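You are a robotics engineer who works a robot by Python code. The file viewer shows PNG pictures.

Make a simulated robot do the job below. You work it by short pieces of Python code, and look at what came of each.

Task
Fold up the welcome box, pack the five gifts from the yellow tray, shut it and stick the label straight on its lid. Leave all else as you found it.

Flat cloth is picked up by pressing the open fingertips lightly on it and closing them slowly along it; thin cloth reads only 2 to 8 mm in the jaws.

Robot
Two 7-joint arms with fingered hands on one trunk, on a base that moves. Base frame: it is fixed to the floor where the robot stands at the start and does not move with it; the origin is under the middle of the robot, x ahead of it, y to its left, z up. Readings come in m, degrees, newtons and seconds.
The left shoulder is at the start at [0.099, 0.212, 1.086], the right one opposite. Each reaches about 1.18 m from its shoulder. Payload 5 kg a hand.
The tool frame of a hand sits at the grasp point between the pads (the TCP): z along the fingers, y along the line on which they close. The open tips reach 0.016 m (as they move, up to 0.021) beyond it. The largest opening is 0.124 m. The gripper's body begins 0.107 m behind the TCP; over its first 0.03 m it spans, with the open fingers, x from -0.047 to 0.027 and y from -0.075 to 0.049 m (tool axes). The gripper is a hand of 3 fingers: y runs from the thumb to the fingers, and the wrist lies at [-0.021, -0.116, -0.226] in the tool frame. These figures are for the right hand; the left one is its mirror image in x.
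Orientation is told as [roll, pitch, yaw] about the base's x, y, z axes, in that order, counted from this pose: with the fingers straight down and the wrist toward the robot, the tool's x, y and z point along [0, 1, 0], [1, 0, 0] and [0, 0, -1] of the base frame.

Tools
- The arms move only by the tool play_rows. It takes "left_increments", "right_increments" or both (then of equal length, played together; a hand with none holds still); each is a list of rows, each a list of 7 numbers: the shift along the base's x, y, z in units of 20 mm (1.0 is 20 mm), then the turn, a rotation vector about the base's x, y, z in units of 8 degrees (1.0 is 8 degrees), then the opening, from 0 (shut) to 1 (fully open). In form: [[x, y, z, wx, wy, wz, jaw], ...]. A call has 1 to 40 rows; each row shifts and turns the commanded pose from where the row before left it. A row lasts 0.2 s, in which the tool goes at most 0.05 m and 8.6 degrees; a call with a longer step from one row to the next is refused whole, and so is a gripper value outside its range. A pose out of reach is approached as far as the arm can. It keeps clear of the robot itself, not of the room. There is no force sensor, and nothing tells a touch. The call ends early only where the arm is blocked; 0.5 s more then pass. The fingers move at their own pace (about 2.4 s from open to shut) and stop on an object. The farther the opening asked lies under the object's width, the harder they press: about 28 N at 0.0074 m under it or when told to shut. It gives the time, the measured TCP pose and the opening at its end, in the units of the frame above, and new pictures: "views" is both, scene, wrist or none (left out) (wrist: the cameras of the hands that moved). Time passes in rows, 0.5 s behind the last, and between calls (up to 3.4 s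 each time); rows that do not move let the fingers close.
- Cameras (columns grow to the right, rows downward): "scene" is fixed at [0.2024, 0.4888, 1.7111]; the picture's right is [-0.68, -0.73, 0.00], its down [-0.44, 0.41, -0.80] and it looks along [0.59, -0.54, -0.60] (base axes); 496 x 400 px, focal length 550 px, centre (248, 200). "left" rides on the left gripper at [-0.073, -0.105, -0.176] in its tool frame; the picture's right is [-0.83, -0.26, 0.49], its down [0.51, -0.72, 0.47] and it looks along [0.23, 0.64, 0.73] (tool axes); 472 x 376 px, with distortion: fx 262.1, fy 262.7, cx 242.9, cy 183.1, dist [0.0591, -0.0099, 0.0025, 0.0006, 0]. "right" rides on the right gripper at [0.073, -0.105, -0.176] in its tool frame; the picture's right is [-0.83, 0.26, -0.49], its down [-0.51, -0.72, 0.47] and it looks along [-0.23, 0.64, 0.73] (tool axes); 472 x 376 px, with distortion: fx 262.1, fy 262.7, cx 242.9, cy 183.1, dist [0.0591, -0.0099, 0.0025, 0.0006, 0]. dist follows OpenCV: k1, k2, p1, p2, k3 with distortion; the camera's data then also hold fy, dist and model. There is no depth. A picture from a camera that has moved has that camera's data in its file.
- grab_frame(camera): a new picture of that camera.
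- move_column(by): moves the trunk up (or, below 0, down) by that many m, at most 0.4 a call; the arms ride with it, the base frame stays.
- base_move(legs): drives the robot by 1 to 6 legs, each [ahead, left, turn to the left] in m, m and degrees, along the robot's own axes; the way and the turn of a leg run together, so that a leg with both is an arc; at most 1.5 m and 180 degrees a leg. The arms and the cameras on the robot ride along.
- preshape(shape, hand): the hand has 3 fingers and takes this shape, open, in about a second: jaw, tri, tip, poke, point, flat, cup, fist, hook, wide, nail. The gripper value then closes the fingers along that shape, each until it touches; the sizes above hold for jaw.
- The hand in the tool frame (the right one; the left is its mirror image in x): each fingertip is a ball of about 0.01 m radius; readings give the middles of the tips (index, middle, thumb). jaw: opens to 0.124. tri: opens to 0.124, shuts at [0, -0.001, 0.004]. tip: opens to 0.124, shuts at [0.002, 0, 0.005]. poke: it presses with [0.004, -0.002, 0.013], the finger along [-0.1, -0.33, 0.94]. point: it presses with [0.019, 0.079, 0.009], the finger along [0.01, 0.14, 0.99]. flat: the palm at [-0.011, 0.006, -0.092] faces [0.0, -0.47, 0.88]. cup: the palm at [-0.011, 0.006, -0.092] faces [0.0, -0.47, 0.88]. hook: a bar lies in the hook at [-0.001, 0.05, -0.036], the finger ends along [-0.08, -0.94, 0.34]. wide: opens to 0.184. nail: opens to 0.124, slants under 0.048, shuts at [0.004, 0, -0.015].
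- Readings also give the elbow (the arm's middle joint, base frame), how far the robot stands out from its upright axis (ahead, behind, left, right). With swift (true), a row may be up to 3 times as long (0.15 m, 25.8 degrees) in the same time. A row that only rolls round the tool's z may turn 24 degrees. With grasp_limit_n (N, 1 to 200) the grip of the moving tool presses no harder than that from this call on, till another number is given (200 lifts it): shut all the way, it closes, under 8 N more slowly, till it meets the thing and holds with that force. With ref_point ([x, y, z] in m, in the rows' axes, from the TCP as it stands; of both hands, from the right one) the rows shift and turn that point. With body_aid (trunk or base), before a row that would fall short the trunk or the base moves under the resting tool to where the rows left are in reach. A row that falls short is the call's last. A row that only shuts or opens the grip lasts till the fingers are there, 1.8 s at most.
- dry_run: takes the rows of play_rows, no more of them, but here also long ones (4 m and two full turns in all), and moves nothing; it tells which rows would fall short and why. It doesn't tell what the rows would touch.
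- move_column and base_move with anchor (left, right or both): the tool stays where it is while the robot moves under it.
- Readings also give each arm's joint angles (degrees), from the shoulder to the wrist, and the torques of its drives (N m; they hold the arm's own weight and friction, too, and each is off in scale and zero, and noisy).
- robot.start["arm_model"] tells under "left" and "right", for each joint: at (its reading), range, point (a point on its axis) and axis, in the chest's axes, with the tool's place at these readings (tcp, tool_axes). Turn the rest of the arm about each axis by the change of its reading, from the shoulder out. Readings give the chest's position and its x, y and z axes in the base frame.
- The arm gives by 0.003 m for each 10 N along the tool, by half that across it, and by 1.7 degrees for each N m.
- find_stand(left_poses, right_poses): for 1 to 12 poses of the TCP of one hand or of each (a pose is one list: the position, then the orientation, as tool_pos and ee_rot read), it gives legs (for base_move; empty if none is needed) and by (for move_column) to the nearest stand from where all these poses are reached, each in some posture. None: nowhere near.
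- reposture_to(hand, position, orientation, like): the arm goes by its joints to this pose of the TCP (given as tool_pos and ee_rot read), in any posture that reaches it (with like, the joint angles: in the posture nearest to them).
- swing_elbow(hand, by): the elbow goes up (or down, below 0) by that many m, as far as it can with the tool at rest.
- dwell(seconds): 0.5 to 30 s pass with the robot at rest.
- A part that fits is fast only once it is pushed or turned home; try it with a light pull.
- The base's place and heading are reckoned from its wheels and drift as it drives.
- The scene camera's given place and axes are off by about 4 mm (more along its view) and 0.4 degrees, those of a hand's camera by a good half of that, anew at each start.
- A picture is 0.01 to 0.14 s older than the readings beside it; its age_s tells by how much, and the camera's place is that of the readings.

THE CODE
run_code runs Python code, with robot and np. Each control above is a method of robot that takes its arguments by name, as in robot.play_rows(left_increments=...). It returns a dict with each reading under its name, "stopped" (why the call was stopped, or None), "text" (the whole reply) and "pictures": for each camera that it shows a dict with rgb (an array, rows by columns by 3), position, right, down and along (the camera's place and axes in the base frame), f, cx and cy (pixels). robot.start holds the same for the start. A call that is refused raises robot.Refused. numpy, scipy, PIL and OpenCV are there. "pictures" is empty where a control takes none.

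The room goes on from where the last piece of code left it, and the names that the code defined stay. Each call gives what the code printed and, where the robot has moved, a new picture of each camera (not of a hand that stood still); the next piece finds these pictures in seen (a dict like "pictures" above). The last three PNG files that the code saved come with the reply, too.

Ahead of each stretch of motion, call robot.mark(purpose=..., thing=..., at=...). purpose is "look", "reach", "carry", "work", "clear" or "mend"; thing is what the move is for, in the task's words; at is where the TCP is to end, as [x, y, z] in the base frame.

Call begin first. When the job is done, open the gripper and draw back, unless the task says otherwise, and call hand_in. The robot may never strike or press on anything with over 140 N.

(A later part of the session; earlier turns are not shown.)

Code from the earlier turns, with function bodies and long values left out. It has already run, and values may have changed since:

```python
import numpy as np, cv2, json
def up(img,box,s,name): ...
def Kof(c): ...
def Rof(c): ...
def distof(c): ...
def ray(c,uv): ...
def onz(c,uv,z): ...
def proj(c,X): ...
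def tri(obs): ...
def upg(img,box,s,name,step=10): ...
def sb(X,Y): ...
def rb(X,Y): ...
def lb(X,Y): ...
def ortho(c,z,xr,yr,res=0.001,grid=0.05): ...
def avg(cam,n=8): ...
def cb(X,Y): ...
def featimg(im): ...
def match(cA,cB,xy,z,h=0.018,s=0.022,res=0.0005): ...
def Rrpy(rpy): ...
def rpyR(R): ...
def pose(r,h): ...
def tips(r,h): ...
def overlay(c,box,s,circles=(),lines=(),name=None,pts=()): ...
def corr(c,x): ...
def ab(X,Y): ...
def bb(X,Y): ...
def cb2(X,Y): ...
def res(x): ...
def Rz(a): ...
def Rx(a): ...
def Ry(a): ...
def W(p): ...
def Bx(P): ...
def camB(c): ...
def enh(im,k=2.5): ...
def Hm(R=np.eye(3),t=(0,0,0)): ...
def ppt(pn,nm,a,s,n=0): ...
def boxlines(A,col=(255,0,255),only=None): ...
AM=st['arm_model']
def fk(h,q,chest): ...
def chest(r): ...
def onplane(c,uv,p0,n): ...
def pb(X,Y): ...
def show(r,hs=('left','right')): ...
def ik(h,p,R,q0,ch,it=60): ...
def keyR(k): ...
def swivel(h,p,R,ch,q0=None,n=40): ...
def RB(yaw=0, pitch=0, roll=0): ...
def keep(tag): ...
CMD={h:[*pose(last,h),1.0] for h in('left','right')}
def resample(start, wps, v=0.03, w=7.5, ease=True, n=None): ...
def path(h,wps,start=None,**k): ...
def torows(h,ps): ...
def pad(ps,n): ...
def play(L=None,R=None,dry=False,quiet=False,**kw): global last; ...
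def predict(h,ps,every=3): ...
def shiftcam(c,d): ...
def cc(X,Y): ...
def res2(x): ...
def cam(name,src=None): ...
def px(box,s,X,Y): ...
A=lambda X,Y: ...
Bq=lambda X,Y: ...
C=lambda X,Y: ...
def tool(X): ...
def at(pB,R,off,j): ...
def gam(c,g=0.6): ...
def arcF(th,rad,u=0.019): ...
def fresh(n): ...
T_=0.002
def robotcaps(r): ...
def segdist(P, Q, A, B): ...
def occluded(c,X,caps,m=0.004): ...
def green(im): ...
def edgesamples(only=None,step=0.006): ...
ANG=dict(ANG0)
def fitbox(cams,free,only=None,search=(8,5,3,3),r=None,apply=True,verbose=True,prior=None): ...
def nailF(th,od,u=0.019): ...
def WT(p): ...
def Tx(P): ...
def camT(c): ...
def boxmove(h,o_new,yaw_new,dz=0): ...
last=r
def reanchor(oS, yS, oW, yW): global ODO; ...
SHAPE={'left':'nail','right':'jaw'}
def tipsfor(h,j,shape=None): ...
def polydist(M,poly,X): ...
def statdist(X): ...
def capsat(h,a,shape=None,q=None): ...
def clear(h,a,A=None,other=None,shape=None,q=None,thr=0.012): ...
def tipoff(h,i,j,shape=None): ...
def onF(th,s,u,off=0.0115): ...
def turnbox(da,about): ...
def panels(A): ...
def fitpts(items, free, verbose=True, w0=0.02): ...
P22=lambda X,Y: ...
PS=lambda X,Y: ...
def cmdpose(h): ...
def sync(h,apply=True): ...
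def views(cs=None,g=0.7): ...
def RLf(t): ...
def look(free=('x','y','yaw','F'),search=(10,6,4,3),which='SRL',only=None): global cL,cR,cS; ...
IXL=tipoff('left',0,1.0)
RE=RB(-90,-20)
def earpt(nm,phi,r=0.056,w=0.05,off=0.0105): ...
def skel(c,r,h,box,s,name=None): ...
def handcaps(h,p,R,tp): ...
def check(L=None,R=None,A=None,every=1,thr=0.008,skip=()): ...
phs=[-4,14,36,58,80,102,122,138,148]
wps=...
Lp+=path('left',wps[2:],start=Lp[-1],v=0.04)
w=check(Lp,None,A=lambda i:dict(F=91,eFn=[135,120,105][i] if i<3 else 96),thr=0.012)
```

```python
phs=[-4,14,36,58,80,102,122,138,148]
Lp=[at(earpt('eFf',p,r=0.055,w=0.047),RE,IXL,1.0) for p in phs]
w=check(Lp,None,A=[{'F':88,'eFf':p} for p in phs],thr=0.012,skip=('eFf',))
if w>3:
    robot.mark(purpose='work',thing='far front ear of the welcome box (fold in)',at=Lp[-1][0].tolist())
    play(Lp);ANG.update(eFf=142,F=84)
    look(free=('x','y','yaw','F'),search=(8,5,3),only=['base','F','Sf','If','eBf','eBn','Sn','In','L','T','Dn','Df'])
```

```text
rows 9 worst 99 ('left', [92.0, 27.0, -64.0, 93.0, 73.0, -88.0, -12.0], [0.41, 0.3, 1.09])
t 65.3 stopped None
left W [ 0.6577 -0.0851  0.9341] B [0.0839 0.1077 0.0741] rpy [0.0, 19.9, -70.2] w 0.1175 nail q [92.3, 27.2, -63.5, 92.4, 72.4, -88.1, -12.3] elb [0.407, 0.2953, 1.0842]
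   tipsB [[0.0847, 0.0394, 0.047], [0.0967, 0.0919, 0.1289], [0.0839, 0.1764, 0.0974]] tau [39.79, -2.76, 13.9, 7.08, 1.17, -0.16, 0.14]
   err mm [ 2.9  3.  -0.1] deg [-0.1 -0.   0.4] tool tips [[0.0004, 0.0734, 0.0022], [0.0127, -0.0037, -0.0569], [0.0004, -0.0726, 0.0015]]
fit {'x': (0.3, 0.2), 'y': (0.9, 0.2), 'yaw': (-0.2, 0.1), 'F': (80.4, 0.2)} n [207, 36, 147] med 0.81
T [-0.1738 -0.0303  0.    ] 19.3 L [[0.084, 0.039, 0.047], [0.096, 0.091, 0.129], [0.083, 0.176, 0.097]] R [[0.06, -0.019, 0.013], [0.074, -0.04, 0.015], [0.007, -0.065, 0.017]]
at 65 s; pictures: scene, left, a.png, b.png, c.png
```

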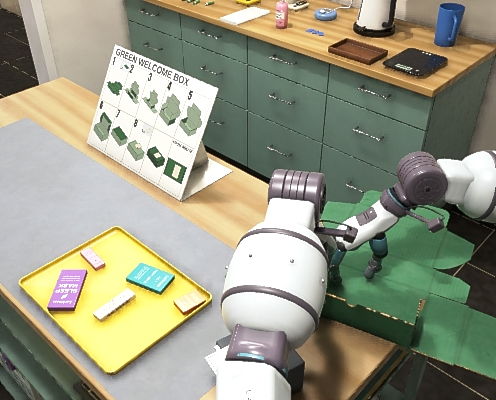

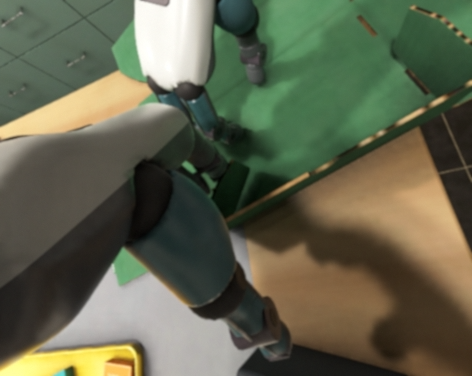

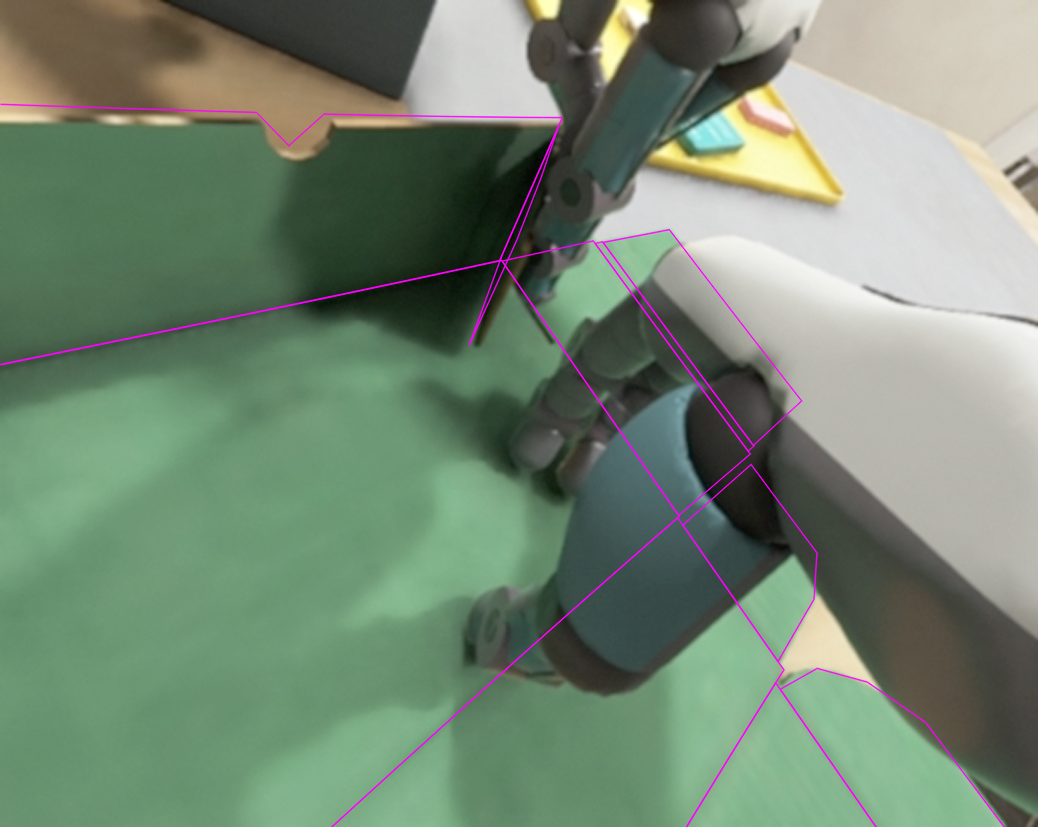

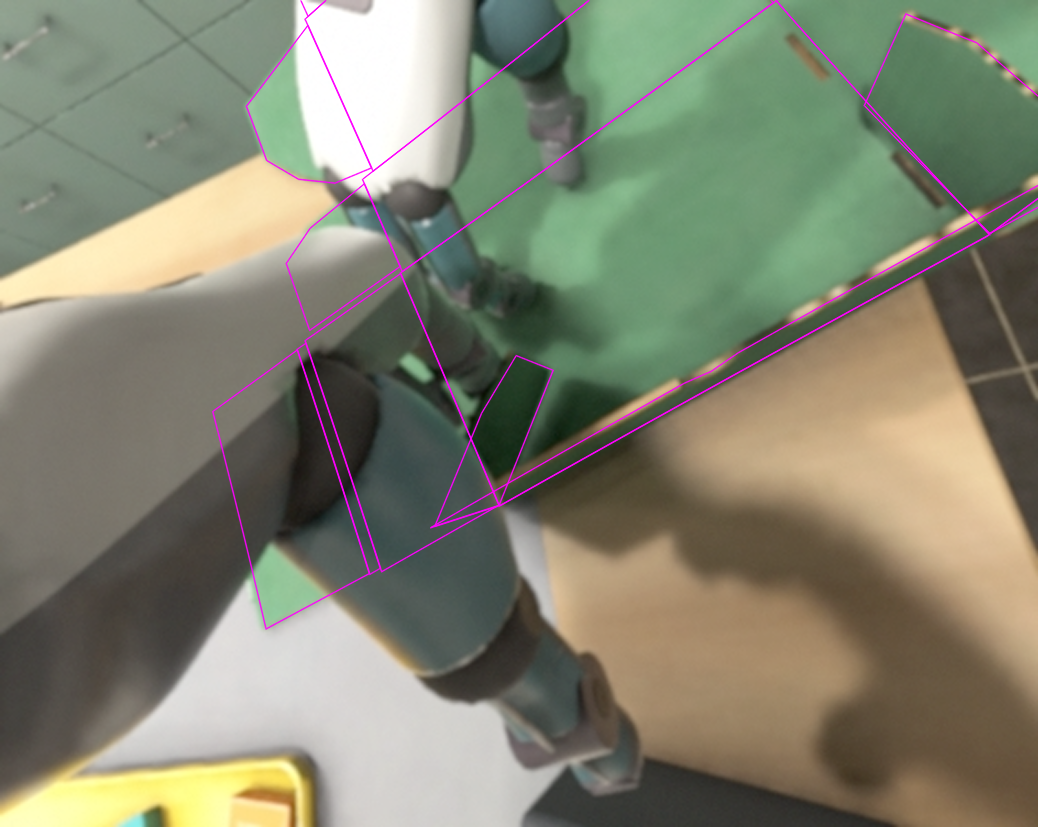

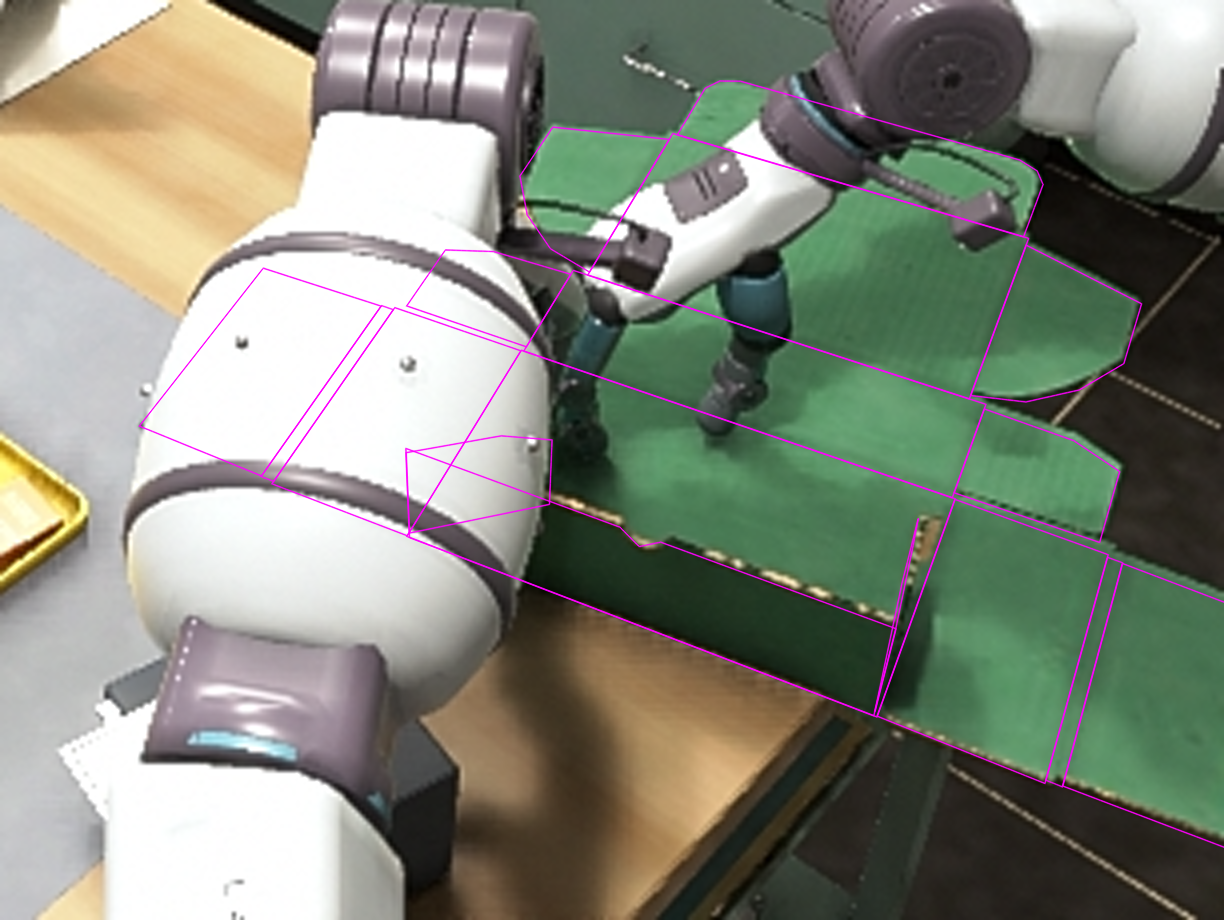

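```python
ANG.update(eFf=96,eFn=97,F=84,Sn=-1,L=0)
def mindist(h,a,A,names,shape=None):
    caps=capsat(h,a,shape);X=np.concatenate([np.linspace(c[0],c[1],6) for c in caps]);rad=np.repeat([c[2] for c in caps],6);nm=np.repeat([c[3] for c in caps],6)
    pn=panels({**ANG,**A});best=(9,)
    for k in names:
        d=polydist(*pn[k],Bx(X))-T_/2-rad;i=d.argmin()
        if d[i]<best[0]: best=(d[i],k,str(nm[i]),((Bx(X[i])-pn[k][0][:3,3])@pn[k][0][:3,:3])[:2].round(3))
    return best
def touch(h,panel,a_,s_,A,R,j,names,digit=1,shape=None,gap=0.0,side=-1):
    # put the digit's tip over (a_,s_) of the panel, as near as the whole hand allows
    pn=panels({**ANG,**A});n=0.09
    for _ in range(25):
        a=at(ppt(pn,panel,a_,s_,side*n),R,tipoff(h,digit,j,shape),j);b=mindist(h,a,A,names,shape)
        if abs(b[0]-gap)<2e-4: break
        n-=(b[0]-gap)*0.9
    return a,b
sched=[(0,.112,.085,50,66,1.0),(12,.112,.085,52,65,.95),(25,.105,.08,55,63,.83),(38,.092,.072,58,60,.7),(51,.078,.064,61,57,.58),(64,.066,.057,64,53,.46),(77,.062,.05,67,50,.34),(90,.061,.045,70,47,.22),(103,.061,.04,70,45,.1),(116,.061,.04,70,44,.1),(127,.061,.04,70,43,.1),(137,.061,.04,70,42,.1)]
RB_=[];AB=[]
for th,s,a_,hd,pt,j in sched:
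    A=dict(B=th,L=float(np.interp(th,[0,110,137],[0,0,-27])))
    a,b=touch('right','B',a_,s,A,RB(hd,pt),j,['B','L','Dn','eBn','T']);RB_.append(a);AB.append(A);print(th,Bx(a[0]).round(3),b)
SHAPE['left']='jaw'
holdL=at([-0.04,0.0925,0.0165],RB(-90,-4),tipoff('left',2,0.29),0.29);print(Bx(holdL[0]+tipsfor('left',.29)@holdL[1].T).round(4))
check([holdL],RB_,A=AB,thr=0.012);predict('right',RB_,2)
```

```text
0 [-0.119 -0.207 -0.1  ] (np.float64(5.2251515400791176e-05), 'Dn', 'mid0', array([-0.071,  0.006]))
12 [-0.118 -0.212 -0.067] (np.float64(5.7630070930115435e-05), 'Dn', 'mid0', array([-0.076,  0.004]))
25 [-0.111 -0.204 -0.033] (np.float64(6.0230126905605474e-05), 'L', 'mid0', array([0.105, 0.073]))
38 [-0.101 -0.185 -0.006] (np.float64(6.347678821431654e-05), 'L', 'mid0', array([0.092, 0.063]))
51 [-0.091 -0.163  0.012] (np.float64(6.71685692238879e-05), 'L', 'idx1', array([0.091, 0.011]))
64 [-0.082 -0.144  0.023] (np.float64(6.81750636573799e-05), 'L', 'idx1', array([0.083, 0.002]))
77 [-0.073 -0.127  0.037] (np.float64(7.066924512593407e-05), 'L', 'idx1', array([0.075, 0.001]))
90 [-0.066 -0.11   0.048] (np.float64(7.157296962441613e-05), 'B', 'idx2', array([0.067, 0.061]))
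103 [-0.06  -0.091  0.057] (np.float64(7.158907398299198e-05), 'B', 'idx2', array([0.062, 0.063]))
116 [-0.06  -0.076  0.056] (np.float64(7.216132767127494e-05), 'B', 'idx2', array([0.062, 0.064]))
127 [-0.06  -0.064  0.053] (np.float64(7.339695585227395e-05), 'B', 'idx2', array([0.062, 0.066]))
137 [-0.06  -0.054  0.047] (np.float64(0.00011072519253589423), 'B', 'idx2', array([0.062, 0.067]))
[[-0.0484  0.0376  0.0113]
 [-0.0249  0.037   0.0115]
 [-0.04    0.0925  0.0165]]
0  L {table: (idx2, 2), base: (idx2, 0), F: (thb0, -2)} R {L: (mid0, 1), Dn: (mid0, 0)}
2  L {table: (idx2, 2), base: (idx2, 0), F: (thb0, -2)} R {L: (mid0, 0), Dn: (mid0, 1)}
3  L {table: (idx2, 2), base: (idx2, 0), F: (thb0, -2)} R {B: (idx2, 9), L: (mid0, 0), Dn: (idx0, 5)}
4  L {table: (idx2, 2), base: (idx2, 0), F: (thb0, -2)} R {B: (idx2, 3), L: (idx1, 0), Dn: (idx0, 5)}
5  L {table: (idx2, 2), base: (idx2, 0), F: (thb0, -2)} R {table: (thb2, -3), B: (idx1, 0), L: (idx1, 0)}
6  L {table: (idx2, 2), base: (idx2, 0), F: (thb0, -2)} R {table: (thb2, 0), B: (idx1, 0), L: (idx1, 0)}
7  L {table: (idx2, 2), base: (idx2, 0), F: (thb0, -2)} R {B: (idx2, 0), L: (idx1, 3)}
8  L {table: (idx2, 2), base: (idx2, 0), F: (thb0, -2)} R {B: (idx2, 0), L: (idx2, 5)}
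9  L {table: (idx2, 2), base: (idx2, 0), F: (thb0, -2)} R {B: (idx2, 0), L: (idx2, 6)}
11  L {table: (idx2, 2), base: (idx2, 0), F: (thb0, -2), L: (mid0, 3)} R {B: (idx2, 0), L: (idx2, 5)}
rows 12 worst -3 ('left', [80.0, 30.0, -63.0, 110.0, 64.0, -73.0, -3.0], [0.35, 0.32, 1.01]) ('right', [54.0, 50.0, -32.0, 94.0, 131.0, -67.0, -80.0], [0.18, -0.67, 0.98])
   0 [  35.   42.  -14.   68.  152.  -79. -110.] e 0.0 elbow [ 0.09 -0.63  0.9 ] wrist [ 0.5  -0.69  0.75]
   2 [  38.   46.  -15.   74.  151.  -78. -103.] e 0.0 elbow [ 0.1  -0.66  0.93] wrist [ 0.53 -0.69  0.83]
   4 [ 43.  49. -20.  82. 146. -74. -95.] e 0.0 elbow [ 0.12 -0.67  0.95] wrist [ 0.56 -0.65  0.9 ]
   6 [ 50.  50. -25.  86. 140. -74. -88.] e 0.0 elbow [ 0.16 -0.67  0.97] wrist [ 0.59 -0.61  0.95]
   8 [ 54.  50. -29.  90. 135. -72. -83.] e 0.0 elbow [ 0.18 -0.67  0.98] wrist [ 0.61 -0.56  0.99]
   10 [ 54.  50. -31.  93. 133. -69. -80.] e 0.0 elbow [ 0.18 -0.67  0.98] wrist [ 0.6  -0.53  1.  ]
   11 [ 54.  50. -32.  94. 131. -67. -80.] e 0.0 elbow [ 0.18 -0.67  0.98] wrist [ 0.59 -0.52  1.  ]
at 65 s; pictures: none, as the robot has not moved
```

```python
def backsched(ths):
    out=[];As=[]
    for th in ths:
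        f=lambda xs,ys: float(np.interp(th,xs,ys))
        A=dict(B=th,L=f([0,110,137],[0,0,-27]))
        a,b=touch('right','B',f([0,60,100],[.066,.052,.04]),f([0,12,25,40,52,65,80],[.116,.115,.108,.094,.08,.069,.062]),A,RB(f([0,90],[54,70]),f([0,25,60,90,139],[66,62,50,44,42])),f([0,80],[.76,.1]),['B','L','Dn','eBn','T'])
        out.append(a);As.append(A)
    return out,As
ths=list(range(0,101,10))
RB_,AB=backsched(ths)
check([holdL],RB_,A=AB,thr=0.012,skip=('base',))
# right hand's way out of the box and under the lid
MR=lambda j:tipoff('right',1,j)
s0=RB_[0];tip0=Bx(s0[0]+s0[1]@MR(s0[2]));print(tip0)
Rw=[(CMD['right'][0]+[0,0,0.05],CMD['right'][1],0.4),at([-0.12,-0.17,0.085],RB(42,18),MR(.55),.55),at([-0.235,-0.235,0.04],RB(46,40),MR(.7),.7),at([-0.225,-0.25,-0.045],RB(50,60),MR(.76),.76),at([-0.15,-0.215,tip0[2]-0.02],s0[1],MR(.76),.76),(s0[0]+[0,0,-0.012],s0[1],.76)]
Rp=path('right',Rw,v=0.04)
check(None,Rp,thr=0.015,skip=('F','eFf','base'))
```

```text
0  L {table: (idx2, 2), F: (thb0, -2)} R {L: (mid0, 0), Dn: (mid0, 4)}
1  L {table: (idx2, 2), F: (thb0, -2)} R {L: (mid0, 0), Dn: (mid0, 8)}
2  L {table: (idx2, 2), F: (thb0, -2)} R {L: (mid0, 0), Dn: (idx0, 9)}
3  L {table: (idx2, 2), F: (thb0, -2)} R {L: (mid0, 0), Dn: (idx0, 8)}
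4  L {table: (idx2, 2), F: (thb0, -2)} R {L: (mid0, 0), Dn: (idx0, 10)}
5  L {table: (idx2, 2), F: (thb0, -2)} R {B: (idx2, 11), L: (mid0, 0)}
6  L {table: (idx2, 2), F: (thb0, -2)} R {table: (thb2, 2), B: (idx1, 4), L: (mid0, 0)}
7  L {table: (idx2, 2), F: (thb0, -2)} R {B: (idx1, 1), L: (idx1, 0)}
8  L {table: (idx2, 2), F: (thb0, -2)} R {B: (idx1, 0), L: (idx1, 0)}
9  L {table: (idx2, 2), F: (thb0, -2)} R {B: (idx2, 0), L: (idx1, 2)}
10  L {table: (idx2, 2), F: (thb0, -2)} R {B: (idx2, 0), L: (idx2, 4)}
rows 11 worst -2 ('left', [80.0, 30.0, -63.0, 110.0, 64.0, -73.0, -3.0], [0.35, 0.32, 1.01]) ('right', [55.0, 50.0, -30.0, 90.0, 135.0, -72.0, -82.0], [0.18, -0.68, 0.99])
[-0.066     -0.1945    -0.0467319]
10  R {IK: np.float64(0.013)}
11  R {IK: np.float64(0.032)}
12  R {IK: np.float64(0.079)}
13  R {IK: np.float64(0.128)}
14  R {IK: np.float64(0.175)}
15  R {IK: np.float64(0.204)}
16  R {IK: np.float64(0.234)}
17  R {IK: np.float64(0.251)}
18  R {L: (mid0, 14), Dn: (mid0, 14), IK: np.float64(0.265)}
19  R {table: (idx2, 14), L: (mid0, 12), IK: np.float64(0.273)}
rows 20 worst 12 ('right', [141.0, 89.0, -145.0, 113.0, 162.0, -33.0, -107.0], [0.04, -0.8, 1.24])
at 65 s; pictures: none, as the robot has not moved
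```

```python
predict('right',Rp,2);play(None,Rp+RB_,dry=True)
for a in (Rp[9],Rp[-1],RB_[-1]):
    print('--')
    for o in swivel('right',a[0],a[1],chest(last),q0=[45,45,-25,90,135,-60,-85])[::3]: print(o[0].round(0),o[1].round(2),round(o[2]))
```

```text
0 [ 80.  47. -58. 103.  72. -62.  -7.] e 0.0 elbow [ 0.29 -0.65  1.06] wrist [ 0.61 -0.35  1.12]
   2 [ 78.  54. -54. 108.  78. -60. -10.] e 0.0 elbow [ 0.25 -0.69  1.08] wrist [ 0.58 -0.4   1.14]
   4 [ 71.  65. -50. 113.  89. -51. -22.] e 0.0 elbow [ 0.17 -0.74  1.11] wrist [ 0.53 -0.48  1.13]
   6 [ 62.  77. -45. 114. 108. -42. -41.] e 0.0 elbow [ 0.1  -0.78  1.16] wrist [ 0.48 -0.57  1.12]
   8 [ 48.  88. -42. 113. 142. -36. -77.] e 0.0 elbow [ 0.04 -0.8   1.22] wrist [ 0.43 -0.65  1.08]
   10 [ 145.   97. -145.  108.  162.  -45. -104.] e 0.013 elbow [-0.02 -0.8   1.21] wrist [ 0.38 -0.72  1.02]
   12 [ 145.  105. -145.  106.  162.  -52. -109.] e 0.079 elbow [-0.08 -0.79  1.18] wrist [ 0.32 -0.76  0.99]
   14 [ 144.  108. -145.  107.  162.  -54. -113.] e 0.175 elbow [-0.1  -0.78  1.16] wrist [ 0.3  -0.77  0.97]
   16 [ 142.  100. -145.  110.  162.  -46. -112.] e 0.234 elbow [-0.05 -0.79  1.2 ] wrist [ 0.34 -0.72  0.99]
   18 [ 141.   91. -145.  112.  162.  -37. -108.] e 0.265 elbow [ 0.02 -0.8   1.23] wrist [ 0.39 -0.67  1.02]
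   19 [ 141.   89. -145.  113.  162.  -33. -107.] e 0.273 elbow [ 0.05 -0.8   1.24] wrist [ 0.41 -0.66  1.03]
31 rows: right hand would fall short: row 11, 12, 13, 14, 15, 16, 17, 18, 19, 20 (row 11: joint 3, 5 at its end (1 is at the shoulder); short by 0.009 m and 2.0 degrees; another posture of the arm reaches the last pose; with body_aid the robot looks for a place from which the rows are in reach)
right fingertips at the last pose, as now bent (base frame): [[0.581, -0.294, 0.938], [0.606, -0.295, 0.938], [0.589, -0.345, 0.891]]
--
[  37.   15.   38.  110.   82. -112.  -57.] [ 0.11 -0.46  0.81] 3
[ 25.  33.  27. 110.  96. -90. -57.] [ 0.02 -0.59  0.86] 25
[ 15.  52.  17. 110. 111. -68. -62.] [-0.03 -0.7   0.96] 34
[  5.  70.  11. 110. 130. -51. -74.] [-0.03 -0.77  1.09] 34
[-15.  86.  18. 110. 156. -40. -94.] [ 0.01 -0.8   1.21] 8
[-41.  88.  41. 110. 160. -39. -98.] [ 0.02 -0.8   1.23] 4
--
[  45.   15.   29.   60.  104. -107.  -93.] [ 0.18 -0.46  0.83] 8
[ 42.  22.  15.  60. 119. -98. -97.] [ 0.15 -0.51  0.84] 17
[  41.   35.   -8.   60.  141.  -88. -105.] [ 0.13 -0.59  0.88] 23
--
[  50.   12.   17.   90.   93. -110.  -65.] [ 0.22 -0.43  0.84] 5
[ 48.  29.  -1.  90. 110. -92. -69.] [ 0.18 -0.55  0.87] 23
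[ 51.  45. -21.  90. 128. -76. -78.] [ 0.18 -0.65  0.95] 36
[ 68.  59. -52.  90. 149. -64. -92.] [ 0.2  -0.71  1.06] 15
at 67 s; pictures: scene
```

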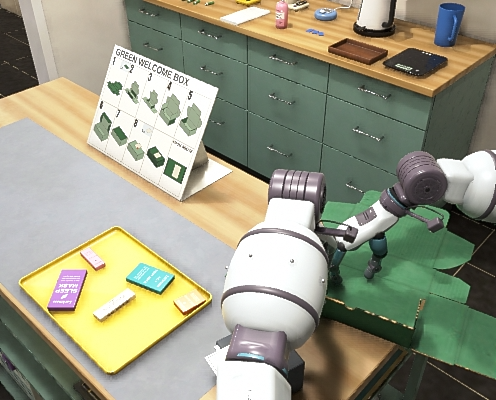

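```python
def simulate(h,ps,q,every=3,pr=True):
    q=np.array(q,float);ch=chest(last);rng=np.array(AM[h]['range']);mg=99;em=0
    for i,a in enumerate(ps):
        q,e,pts=ik(h,a[0],a[1],q,ch);mg=min(mg,np.minimum(q-rng[:,0],rng[:,1]-q).min());em=max(em,e)
        if pr and(i%every==0 or i==len(ps)-1): print('  ',i,q.round(0),'e',round(e,3),'elbow',pts[3].round(2))
    return q,round(mg),round(em,3)
sw=swivel('right',CMD['right'][0],CMD['right'][1],chest(last),q0=last['right_joint angles'])
for o in sw[:7]:
    print(o[0].round(0),o[1].round(2),simulate('right',Rp+RB_,o[0],pr=False)[1:])
```

```text
[  53.    2.    2.  102.   32. -104.  -41.] [ 0.25 -0.34  0.84] (2, np.float64(0.0))
[  54.   -4.    7.  102.   25. -107.  -47.] [ 0.25 -0.29  0.84] (2, np.float64(0.0))
[  54.    8.   -3.  102.   38. -101.  -35.] [ 0.25 -0.38  0.85] (2, np.float64(0.0))
[  55.  -10.   13.  102.   19. -110.  -53.] [ 0.26 -0.25  0.85] (2, np.float64(0.0))
[ 54.  14.  -9. 102.  43. -96. -30.] [ 0.25 -0.43  0.86] (2, np.float64(0.0))
[  56.  -15.   18.  102.   12. -111.  -59.] [ 0.26 -0.21  0.87] (2, np.float64(0.0))
[ 55.  20. -14. 102.  48. -92. -26.] [ 0.25 -0.47  0.87] (7, np.float64(0.0))
at 67 s; pictures: none, as the robot has not moved
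```

```python
for o in sw[7:17]:
    print(o[0].round(0),o[1].round(2),simulate('right',Rp+RB_,o[0],pr=False)[1:])
```

```text
[ 57.  26. -21. 102.  53. -86. -21.] [ 0.25 -0.52  0.89] (11, np.float64(0.0))
[ 60.  31. -27. 102.  57. -81. -18.] [ 0.26 -0.55  0.92] (16, np.float64(0.0))
[ 64.  36. -34. 102.  61. -76. -15.] [ 0.26 -0.59  0.95] (20, np.float64(0.0))
[ 68.  41. -42. 102.  65. -71. -12.] [ 0.27 -0.61  0.99] (19, np.float64(0.0))
[ 73.  44. -50. 102.  68. -65.  -9.] [ 0.28 -0.63  1.02] (2, np.float64(0.273))
[ 85.  49. -67. 102.  74. -56.  -6.] [ 0.29 -0.66  1.09] (2, np.float64(0.273))
[ 91.  51. -75. 102.  76. -52.  -4.] [ 0.3  -0.67  1.12] (2, np.float64(0.273))
[ 98.  51. -84. 102.  78. -47.  -3.] [ 0.31 -0.67  1.15] (2, np.float64(0.273))
[104.  52. -93. 102.  81. -43.  -2.] [ 0.32 -0.67  1.18] (2, np.float64(0.273))
[ 111.   51. -101.  102.   83.  -39.   -1.] [ 0.32 -0.67  1.21] (2, np.float64(0.273))
at 67 s; pictures: none, as the robot has not moved
```

```python
SHAPE['left']='nail'
wps=[at(earpt('eFf',126,r=0.057,w=0.06),RE,IXL,1.0),at(earpt('eFf',108,r=0.058,w=0.09),RB(-90,-17),IXL,1.0),at([0.09,0.045,0.108],RB(-90,-12),IXL,1.0)]
Lp=path('left',wps,v=0.025)
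w=check(Lp,None,thr=0.012,skip=('eFf',))
assert w>4
robot.mark(purpose='clear',thing='far front ear of the welcome box',at=Lp[-1][0].tolist())
play(Lp)
robot.mark(purpose='reach',thing='back wall of the welcome box',at=s0[0].tolist())
last=robot.preshape(shape='jaw',hand='left');SHAPE['left']='jaw'
last=robot.swing_elbow(hand='right',by=-0.11);show(last);sync('left',False);sync('right',False)
look(free=('x','y','yaw','F'),search=(8,5,3),only=['base','F','Sf','If','eBf','eBn','Sn','In','L','T','Dn','Df'])
```

```text
rows 5 worst 99 ('left', [92.0, 30.0, -58.0, 95.0, 76.0, -85.0, -14.0], [0.4, 0.32, 1.09])
t 68.8 stopped None
left W [ 0.6663 -0.0744  0.9869] B [0.0946 0.1144 0.1269] rpy [0.0, 12.2, -70.9] w 0.1151 nail q [92.4, 30.2, -58.4, 94.6, 76.6, -85.5, -14.9] elb [0.3971, 0.3185, 1.0965]
   tipsB [[0.0947, 0.048, 0.1088], [0.1073, 0.106, 0.1833], [0.0952, 0.1857, 0.1408]] tau [41.88, -1.32, 15.24, 5.88, 0.51, 0.76, 0.19]
   err mm [2.9 2.  1.1] deg [ 0.2  0.1 -0.2] tool tips [[0.0002, 0.0687, 0.0037], [0.0127, -0.0037, -0.0569], [0.0004, -0.0726, 0.0015]]
t 71.2 stopped None
left W [ 0.6665 -0.074   0.987 ] B [0.095  0.1147 0.127 ] rpy [-0.1, 12.2, -70.9] w 0.1162 jaw q [92.5, 30.2, -58.4, 94.5, 76.6, -85.7, -14.8] elb [0.398, 0.3199, 1.0975]
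   tipsB [[0.0861, 0.0511, 0.1086], [0.1097, 0.0464, 0.1069], [0.0955, 0.186, 0.1409]] tau [40.84, -1.58, 14.54, 5.81, 0.44, 0.76, 0.19]
right W [ 0.6615 -0.2441  0.8784] B [ 0.0341 -0.0442  0.0184] rpy [0.2, 0.1, 52.8] w 0.0491 jaw q [63.1, 34.9, -32.1, 102.7, 60.4, -78.2, -14.7] elb [0.2685, -0.5776, 0.9474]
   tipsB [[0.0591, -0.0165, 0.0134], [0.07, -0.0375, 0.014], [0.0046, -0.0646, 0.0147]] tau [22.8, 12.58, 5.48, 4.02, -0.26, -0.78, -0.08]
left cmd offset mm [[0.8, 0.5, -0.5], [0.2, -0.0, -0.0], [-0.3, 0.2, -0.3]] measured-cmd [2.8 2.2 1.4]
right cmd offset mm [[0.5, -1.5, -0.3], [1.0, 0.0, -0.0], [-0.7, 0.7, -0.5]] measured-cmd [-1.6  1.3  8.2]
fit {'x': (-0.4, 0.2), 'y': (-0.5, 0.2), 'yaw': (0.3, 0.1), 'F': (79.9, 0.2)} n [239, 48, 169] med 0.75
T [-0.1742 -0.0307  0.    ] 19.6 L [[0.087, 0.051, 0.109], [0.11, 0.046, 0.107], [0.097, 0.186, 0.141]] R [[0.06, -0.016, 0.013], [0.07, -0.038, 0.014], [0.005, -0.064, 0.015]]
at 71 s; pictures: scene, left, a.png, b.png, c.png
```

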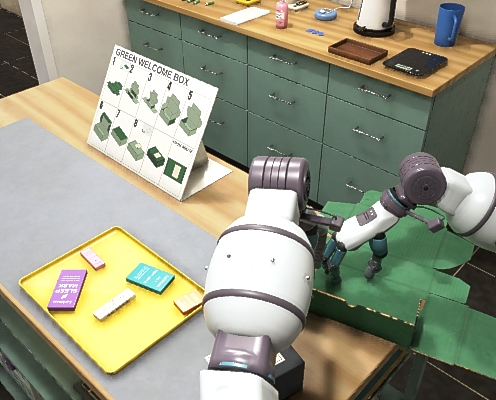

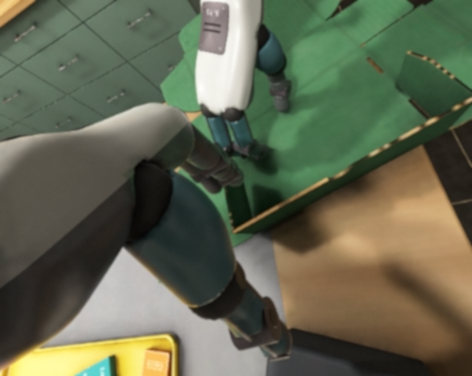

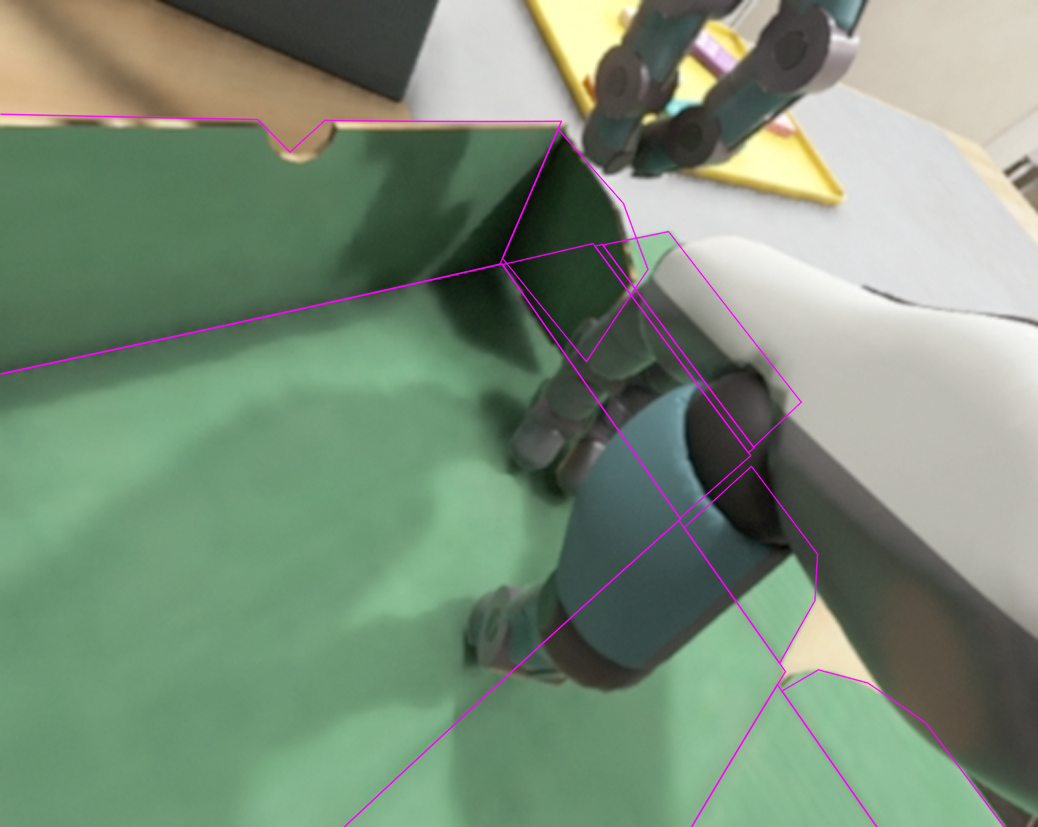

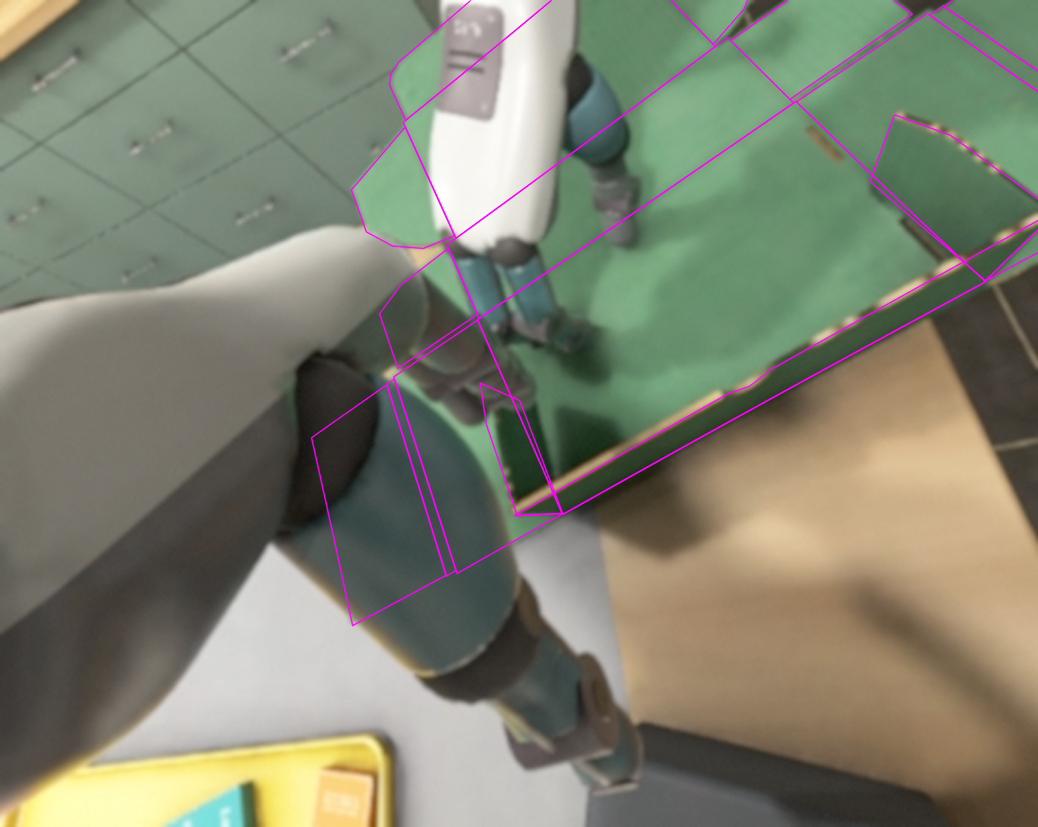

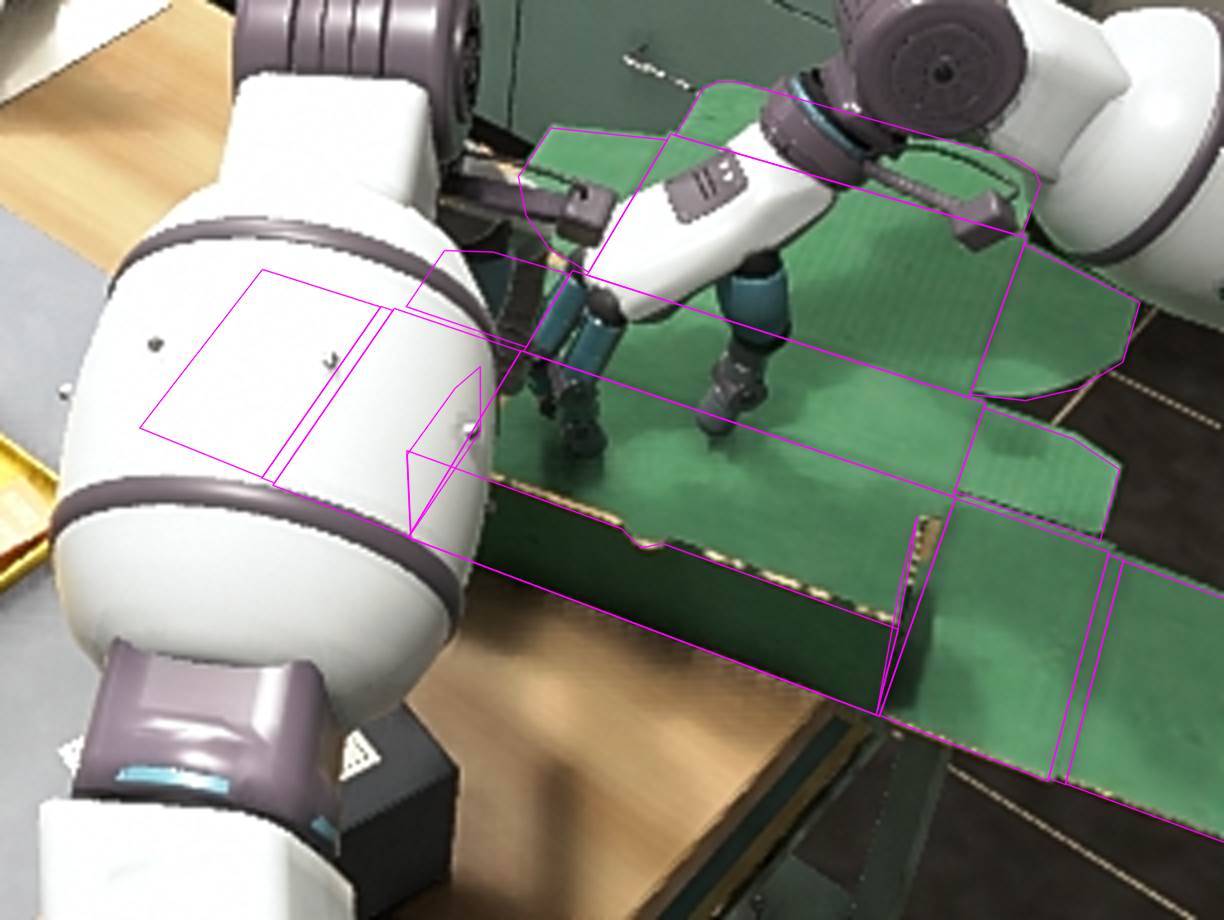

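```python
ANG.update(F=83,eFf=101,eFn=98)
holdL=at([-0.04,0.0925,0.0165],RB(-90,-4),tipoff('left',2,0.29),0.29)
RB_,AB=backsched(ths);s0=RB_[0];tip0=Bx(s0[0]+s0[1]@MR(s0[2]))
Rw=[(CMD['right'][0]+[0,0,0.05],CMD['right'][1],0.4),at([-0.12,-0.17,0.085],RB(42,18),MR(.55),.55),at([-0.235,-0.235,0.04],RB(46,40),MR(.7),.7),at([-0.225,-0.25,-0.045],RB(50,60),MR(.76),.76),at([-0.15,-0.215,tip0[2]-0.02],s0[1],MR(.76),.76),(s0[0]+[0,0,-0.012],s0[1],.76)]
Rp=path('right',Rw,v=0.04)
Lw=[(W([0.05,0.105,0.125]),RB(-90,-9),0.72),(W([-0.038,0.075,0.108]),RB(-90,-4),0.42),(W([-0.04,0.067,0.06]),RB(-90,-4),0.3),(holdL[0]+[0,0,0.01],holdL[1],0.29)]
Lp=path('left',Lw,n=15)+[(holdL[0]+[0,0,d],holdL[1],0.29) for d in(0.004,0,-0.003,-0.005)]
w=check(Lp,Rp,thr=0.008,skip=('base',));play(Lp,Rp+RB_,dry=True);
```

```text
11  L {F: (thb2, 1)}
12  L {F: (thb2, -1)}
14  L {F: (thb0, -1)}
15  L {table: (idx2, 6), F: (thb0, -2)}
16  L {table: (idx2, 2), F: (thb0, -3)}
17  L {table: (idx2, -1), F: (thb0, -4)}
18  L {table: (idx2, -3), F: (thb0, -5)}
rows 20 worst -5 ('left', [79.0, 30.0, -63.0, 110.0, 63.0, -72.0, -3.0], [0.35, 0.32, 1.01]) ('right', [41.0, 28.0, 5.0, 59.0, 128.0, -94.0, -100.0], [0.14, -0.54, 0.85])
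31 rows: every row is in reach
left fingertips at the last pose, as now bent (base frame): [[0.57, -0.232, 0.863], [0.593, -0.229, 0.863], [0.531, -0.099, 0.876]]
right fingertips at the last pose, as now bent (base frame): [[0.581, -0.294, 0.938], [0.605, -0.296, 0.938], [0.589, -0.347, 0.89]]
at 73 s; pictures: scene
```

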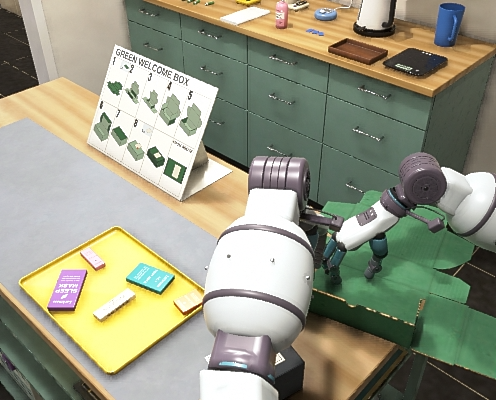

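```python
Lw=[(W([0.05,0.105,0.125]),RB(-90,-9),0.72),(W([-0.038,0.078,0.108]),RB(-90,-4),0.42),(W([-0.04,0.074,0.06]),RB(-90,-4),0.3),(holdL[0]+[0,0,0.01],holdL[1],0.29)]
Lp=path('left',Lw,n=15)+[(holdL[0]+[0,0,d],holdL[1],0.29) for d in(0.004,0,-0.003,-0.005)]
robot.mark(purpose='reach',thing='back wall and lid of the welcome box',at=Rp[-1][0].tolist())
play(Lp,Rp);ANG['F']=86
look(free=('x','y','yaw'),search=(8,5,3),which='SL',only=['base','Sf','If','eBf','eBn','Sn','In','L','T','Dn','Df'])
```

```text
t 78.6 stopped None
left W [ 0.5574 -0.1684  0.8813] B [-0.0384  0.0621  0.0213] rpy [-0.3, 3.2, -70.4] w 0.0362 jaw q [79.2, 30.5, -62.1, 109.9, 63.8, -72.2, -2.6] elb [0.3499, 0.3205, 1.0077]
   tipsB [[-0.0464, 0.0359, 0.0155], [-0.0231, 0.033, 0.0148], [-0.0388, 0.0917, 0.0203]] tau [26.71, 2.12, 6.51, 4.35, -0.34, -1.01, -0.15]
right W [ 0.5955 -0.4412  0.7504] B [-0.0938 -0.2077 -0.1096] rpy [0.8, -66.2, 72.7] w 0.0957 jaw q [41.6, 25.6, 8.4, 58.4, 124.6, -95.6, -99.0] elb [0.149, -0.5304, 0.8438]
   tipsB [[-0.0833, -0.1805, -0.0596], [-0.0642, -0.1947, -0.0592], [-0.1044, -0.2237, -0.1643]] tau [26.75, 21.62, 4.36, 12.13, 1.83, -0.43, 0.26]
   err mm [ 2.1 -1.1  8.3] deg [-0.9  0.   0.1] tool tips [[-0.008, 0.0265, 0.0044], [0.0153, 0.0294, 0.0048], [-0.0004, -0.0295, 0.0027]]
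   err mm [ 0.7  0.5 -1.4] deg [ 0.3  0.3 -0.1] tool tips [[0.0078, 0.0571, 0.0056], [-0.016, 0.0575, 0.0052], [-0.0012, -0.0578, 0.0046]]
fit {'x': (-1.2, 0.2), 'y': (-4.2, 0.2), 'yaw': (0.3, 0.1)} n [282, 164] med 0.89
T [-0.1757 -0.0348  0.    ] 19.9 L [[-0.044, 0.04, 0.015], [-0.02, 0.037, 0.015], [-0.036, 0.095, 0.02]] R [[-0.082, -0.177, -0.06], [-0.063, -0.191, -0.059], [-0.103, -0.22, -0.164]]
at 79 s; pictures: scene, right, left, a.png, b.png, c.png
```

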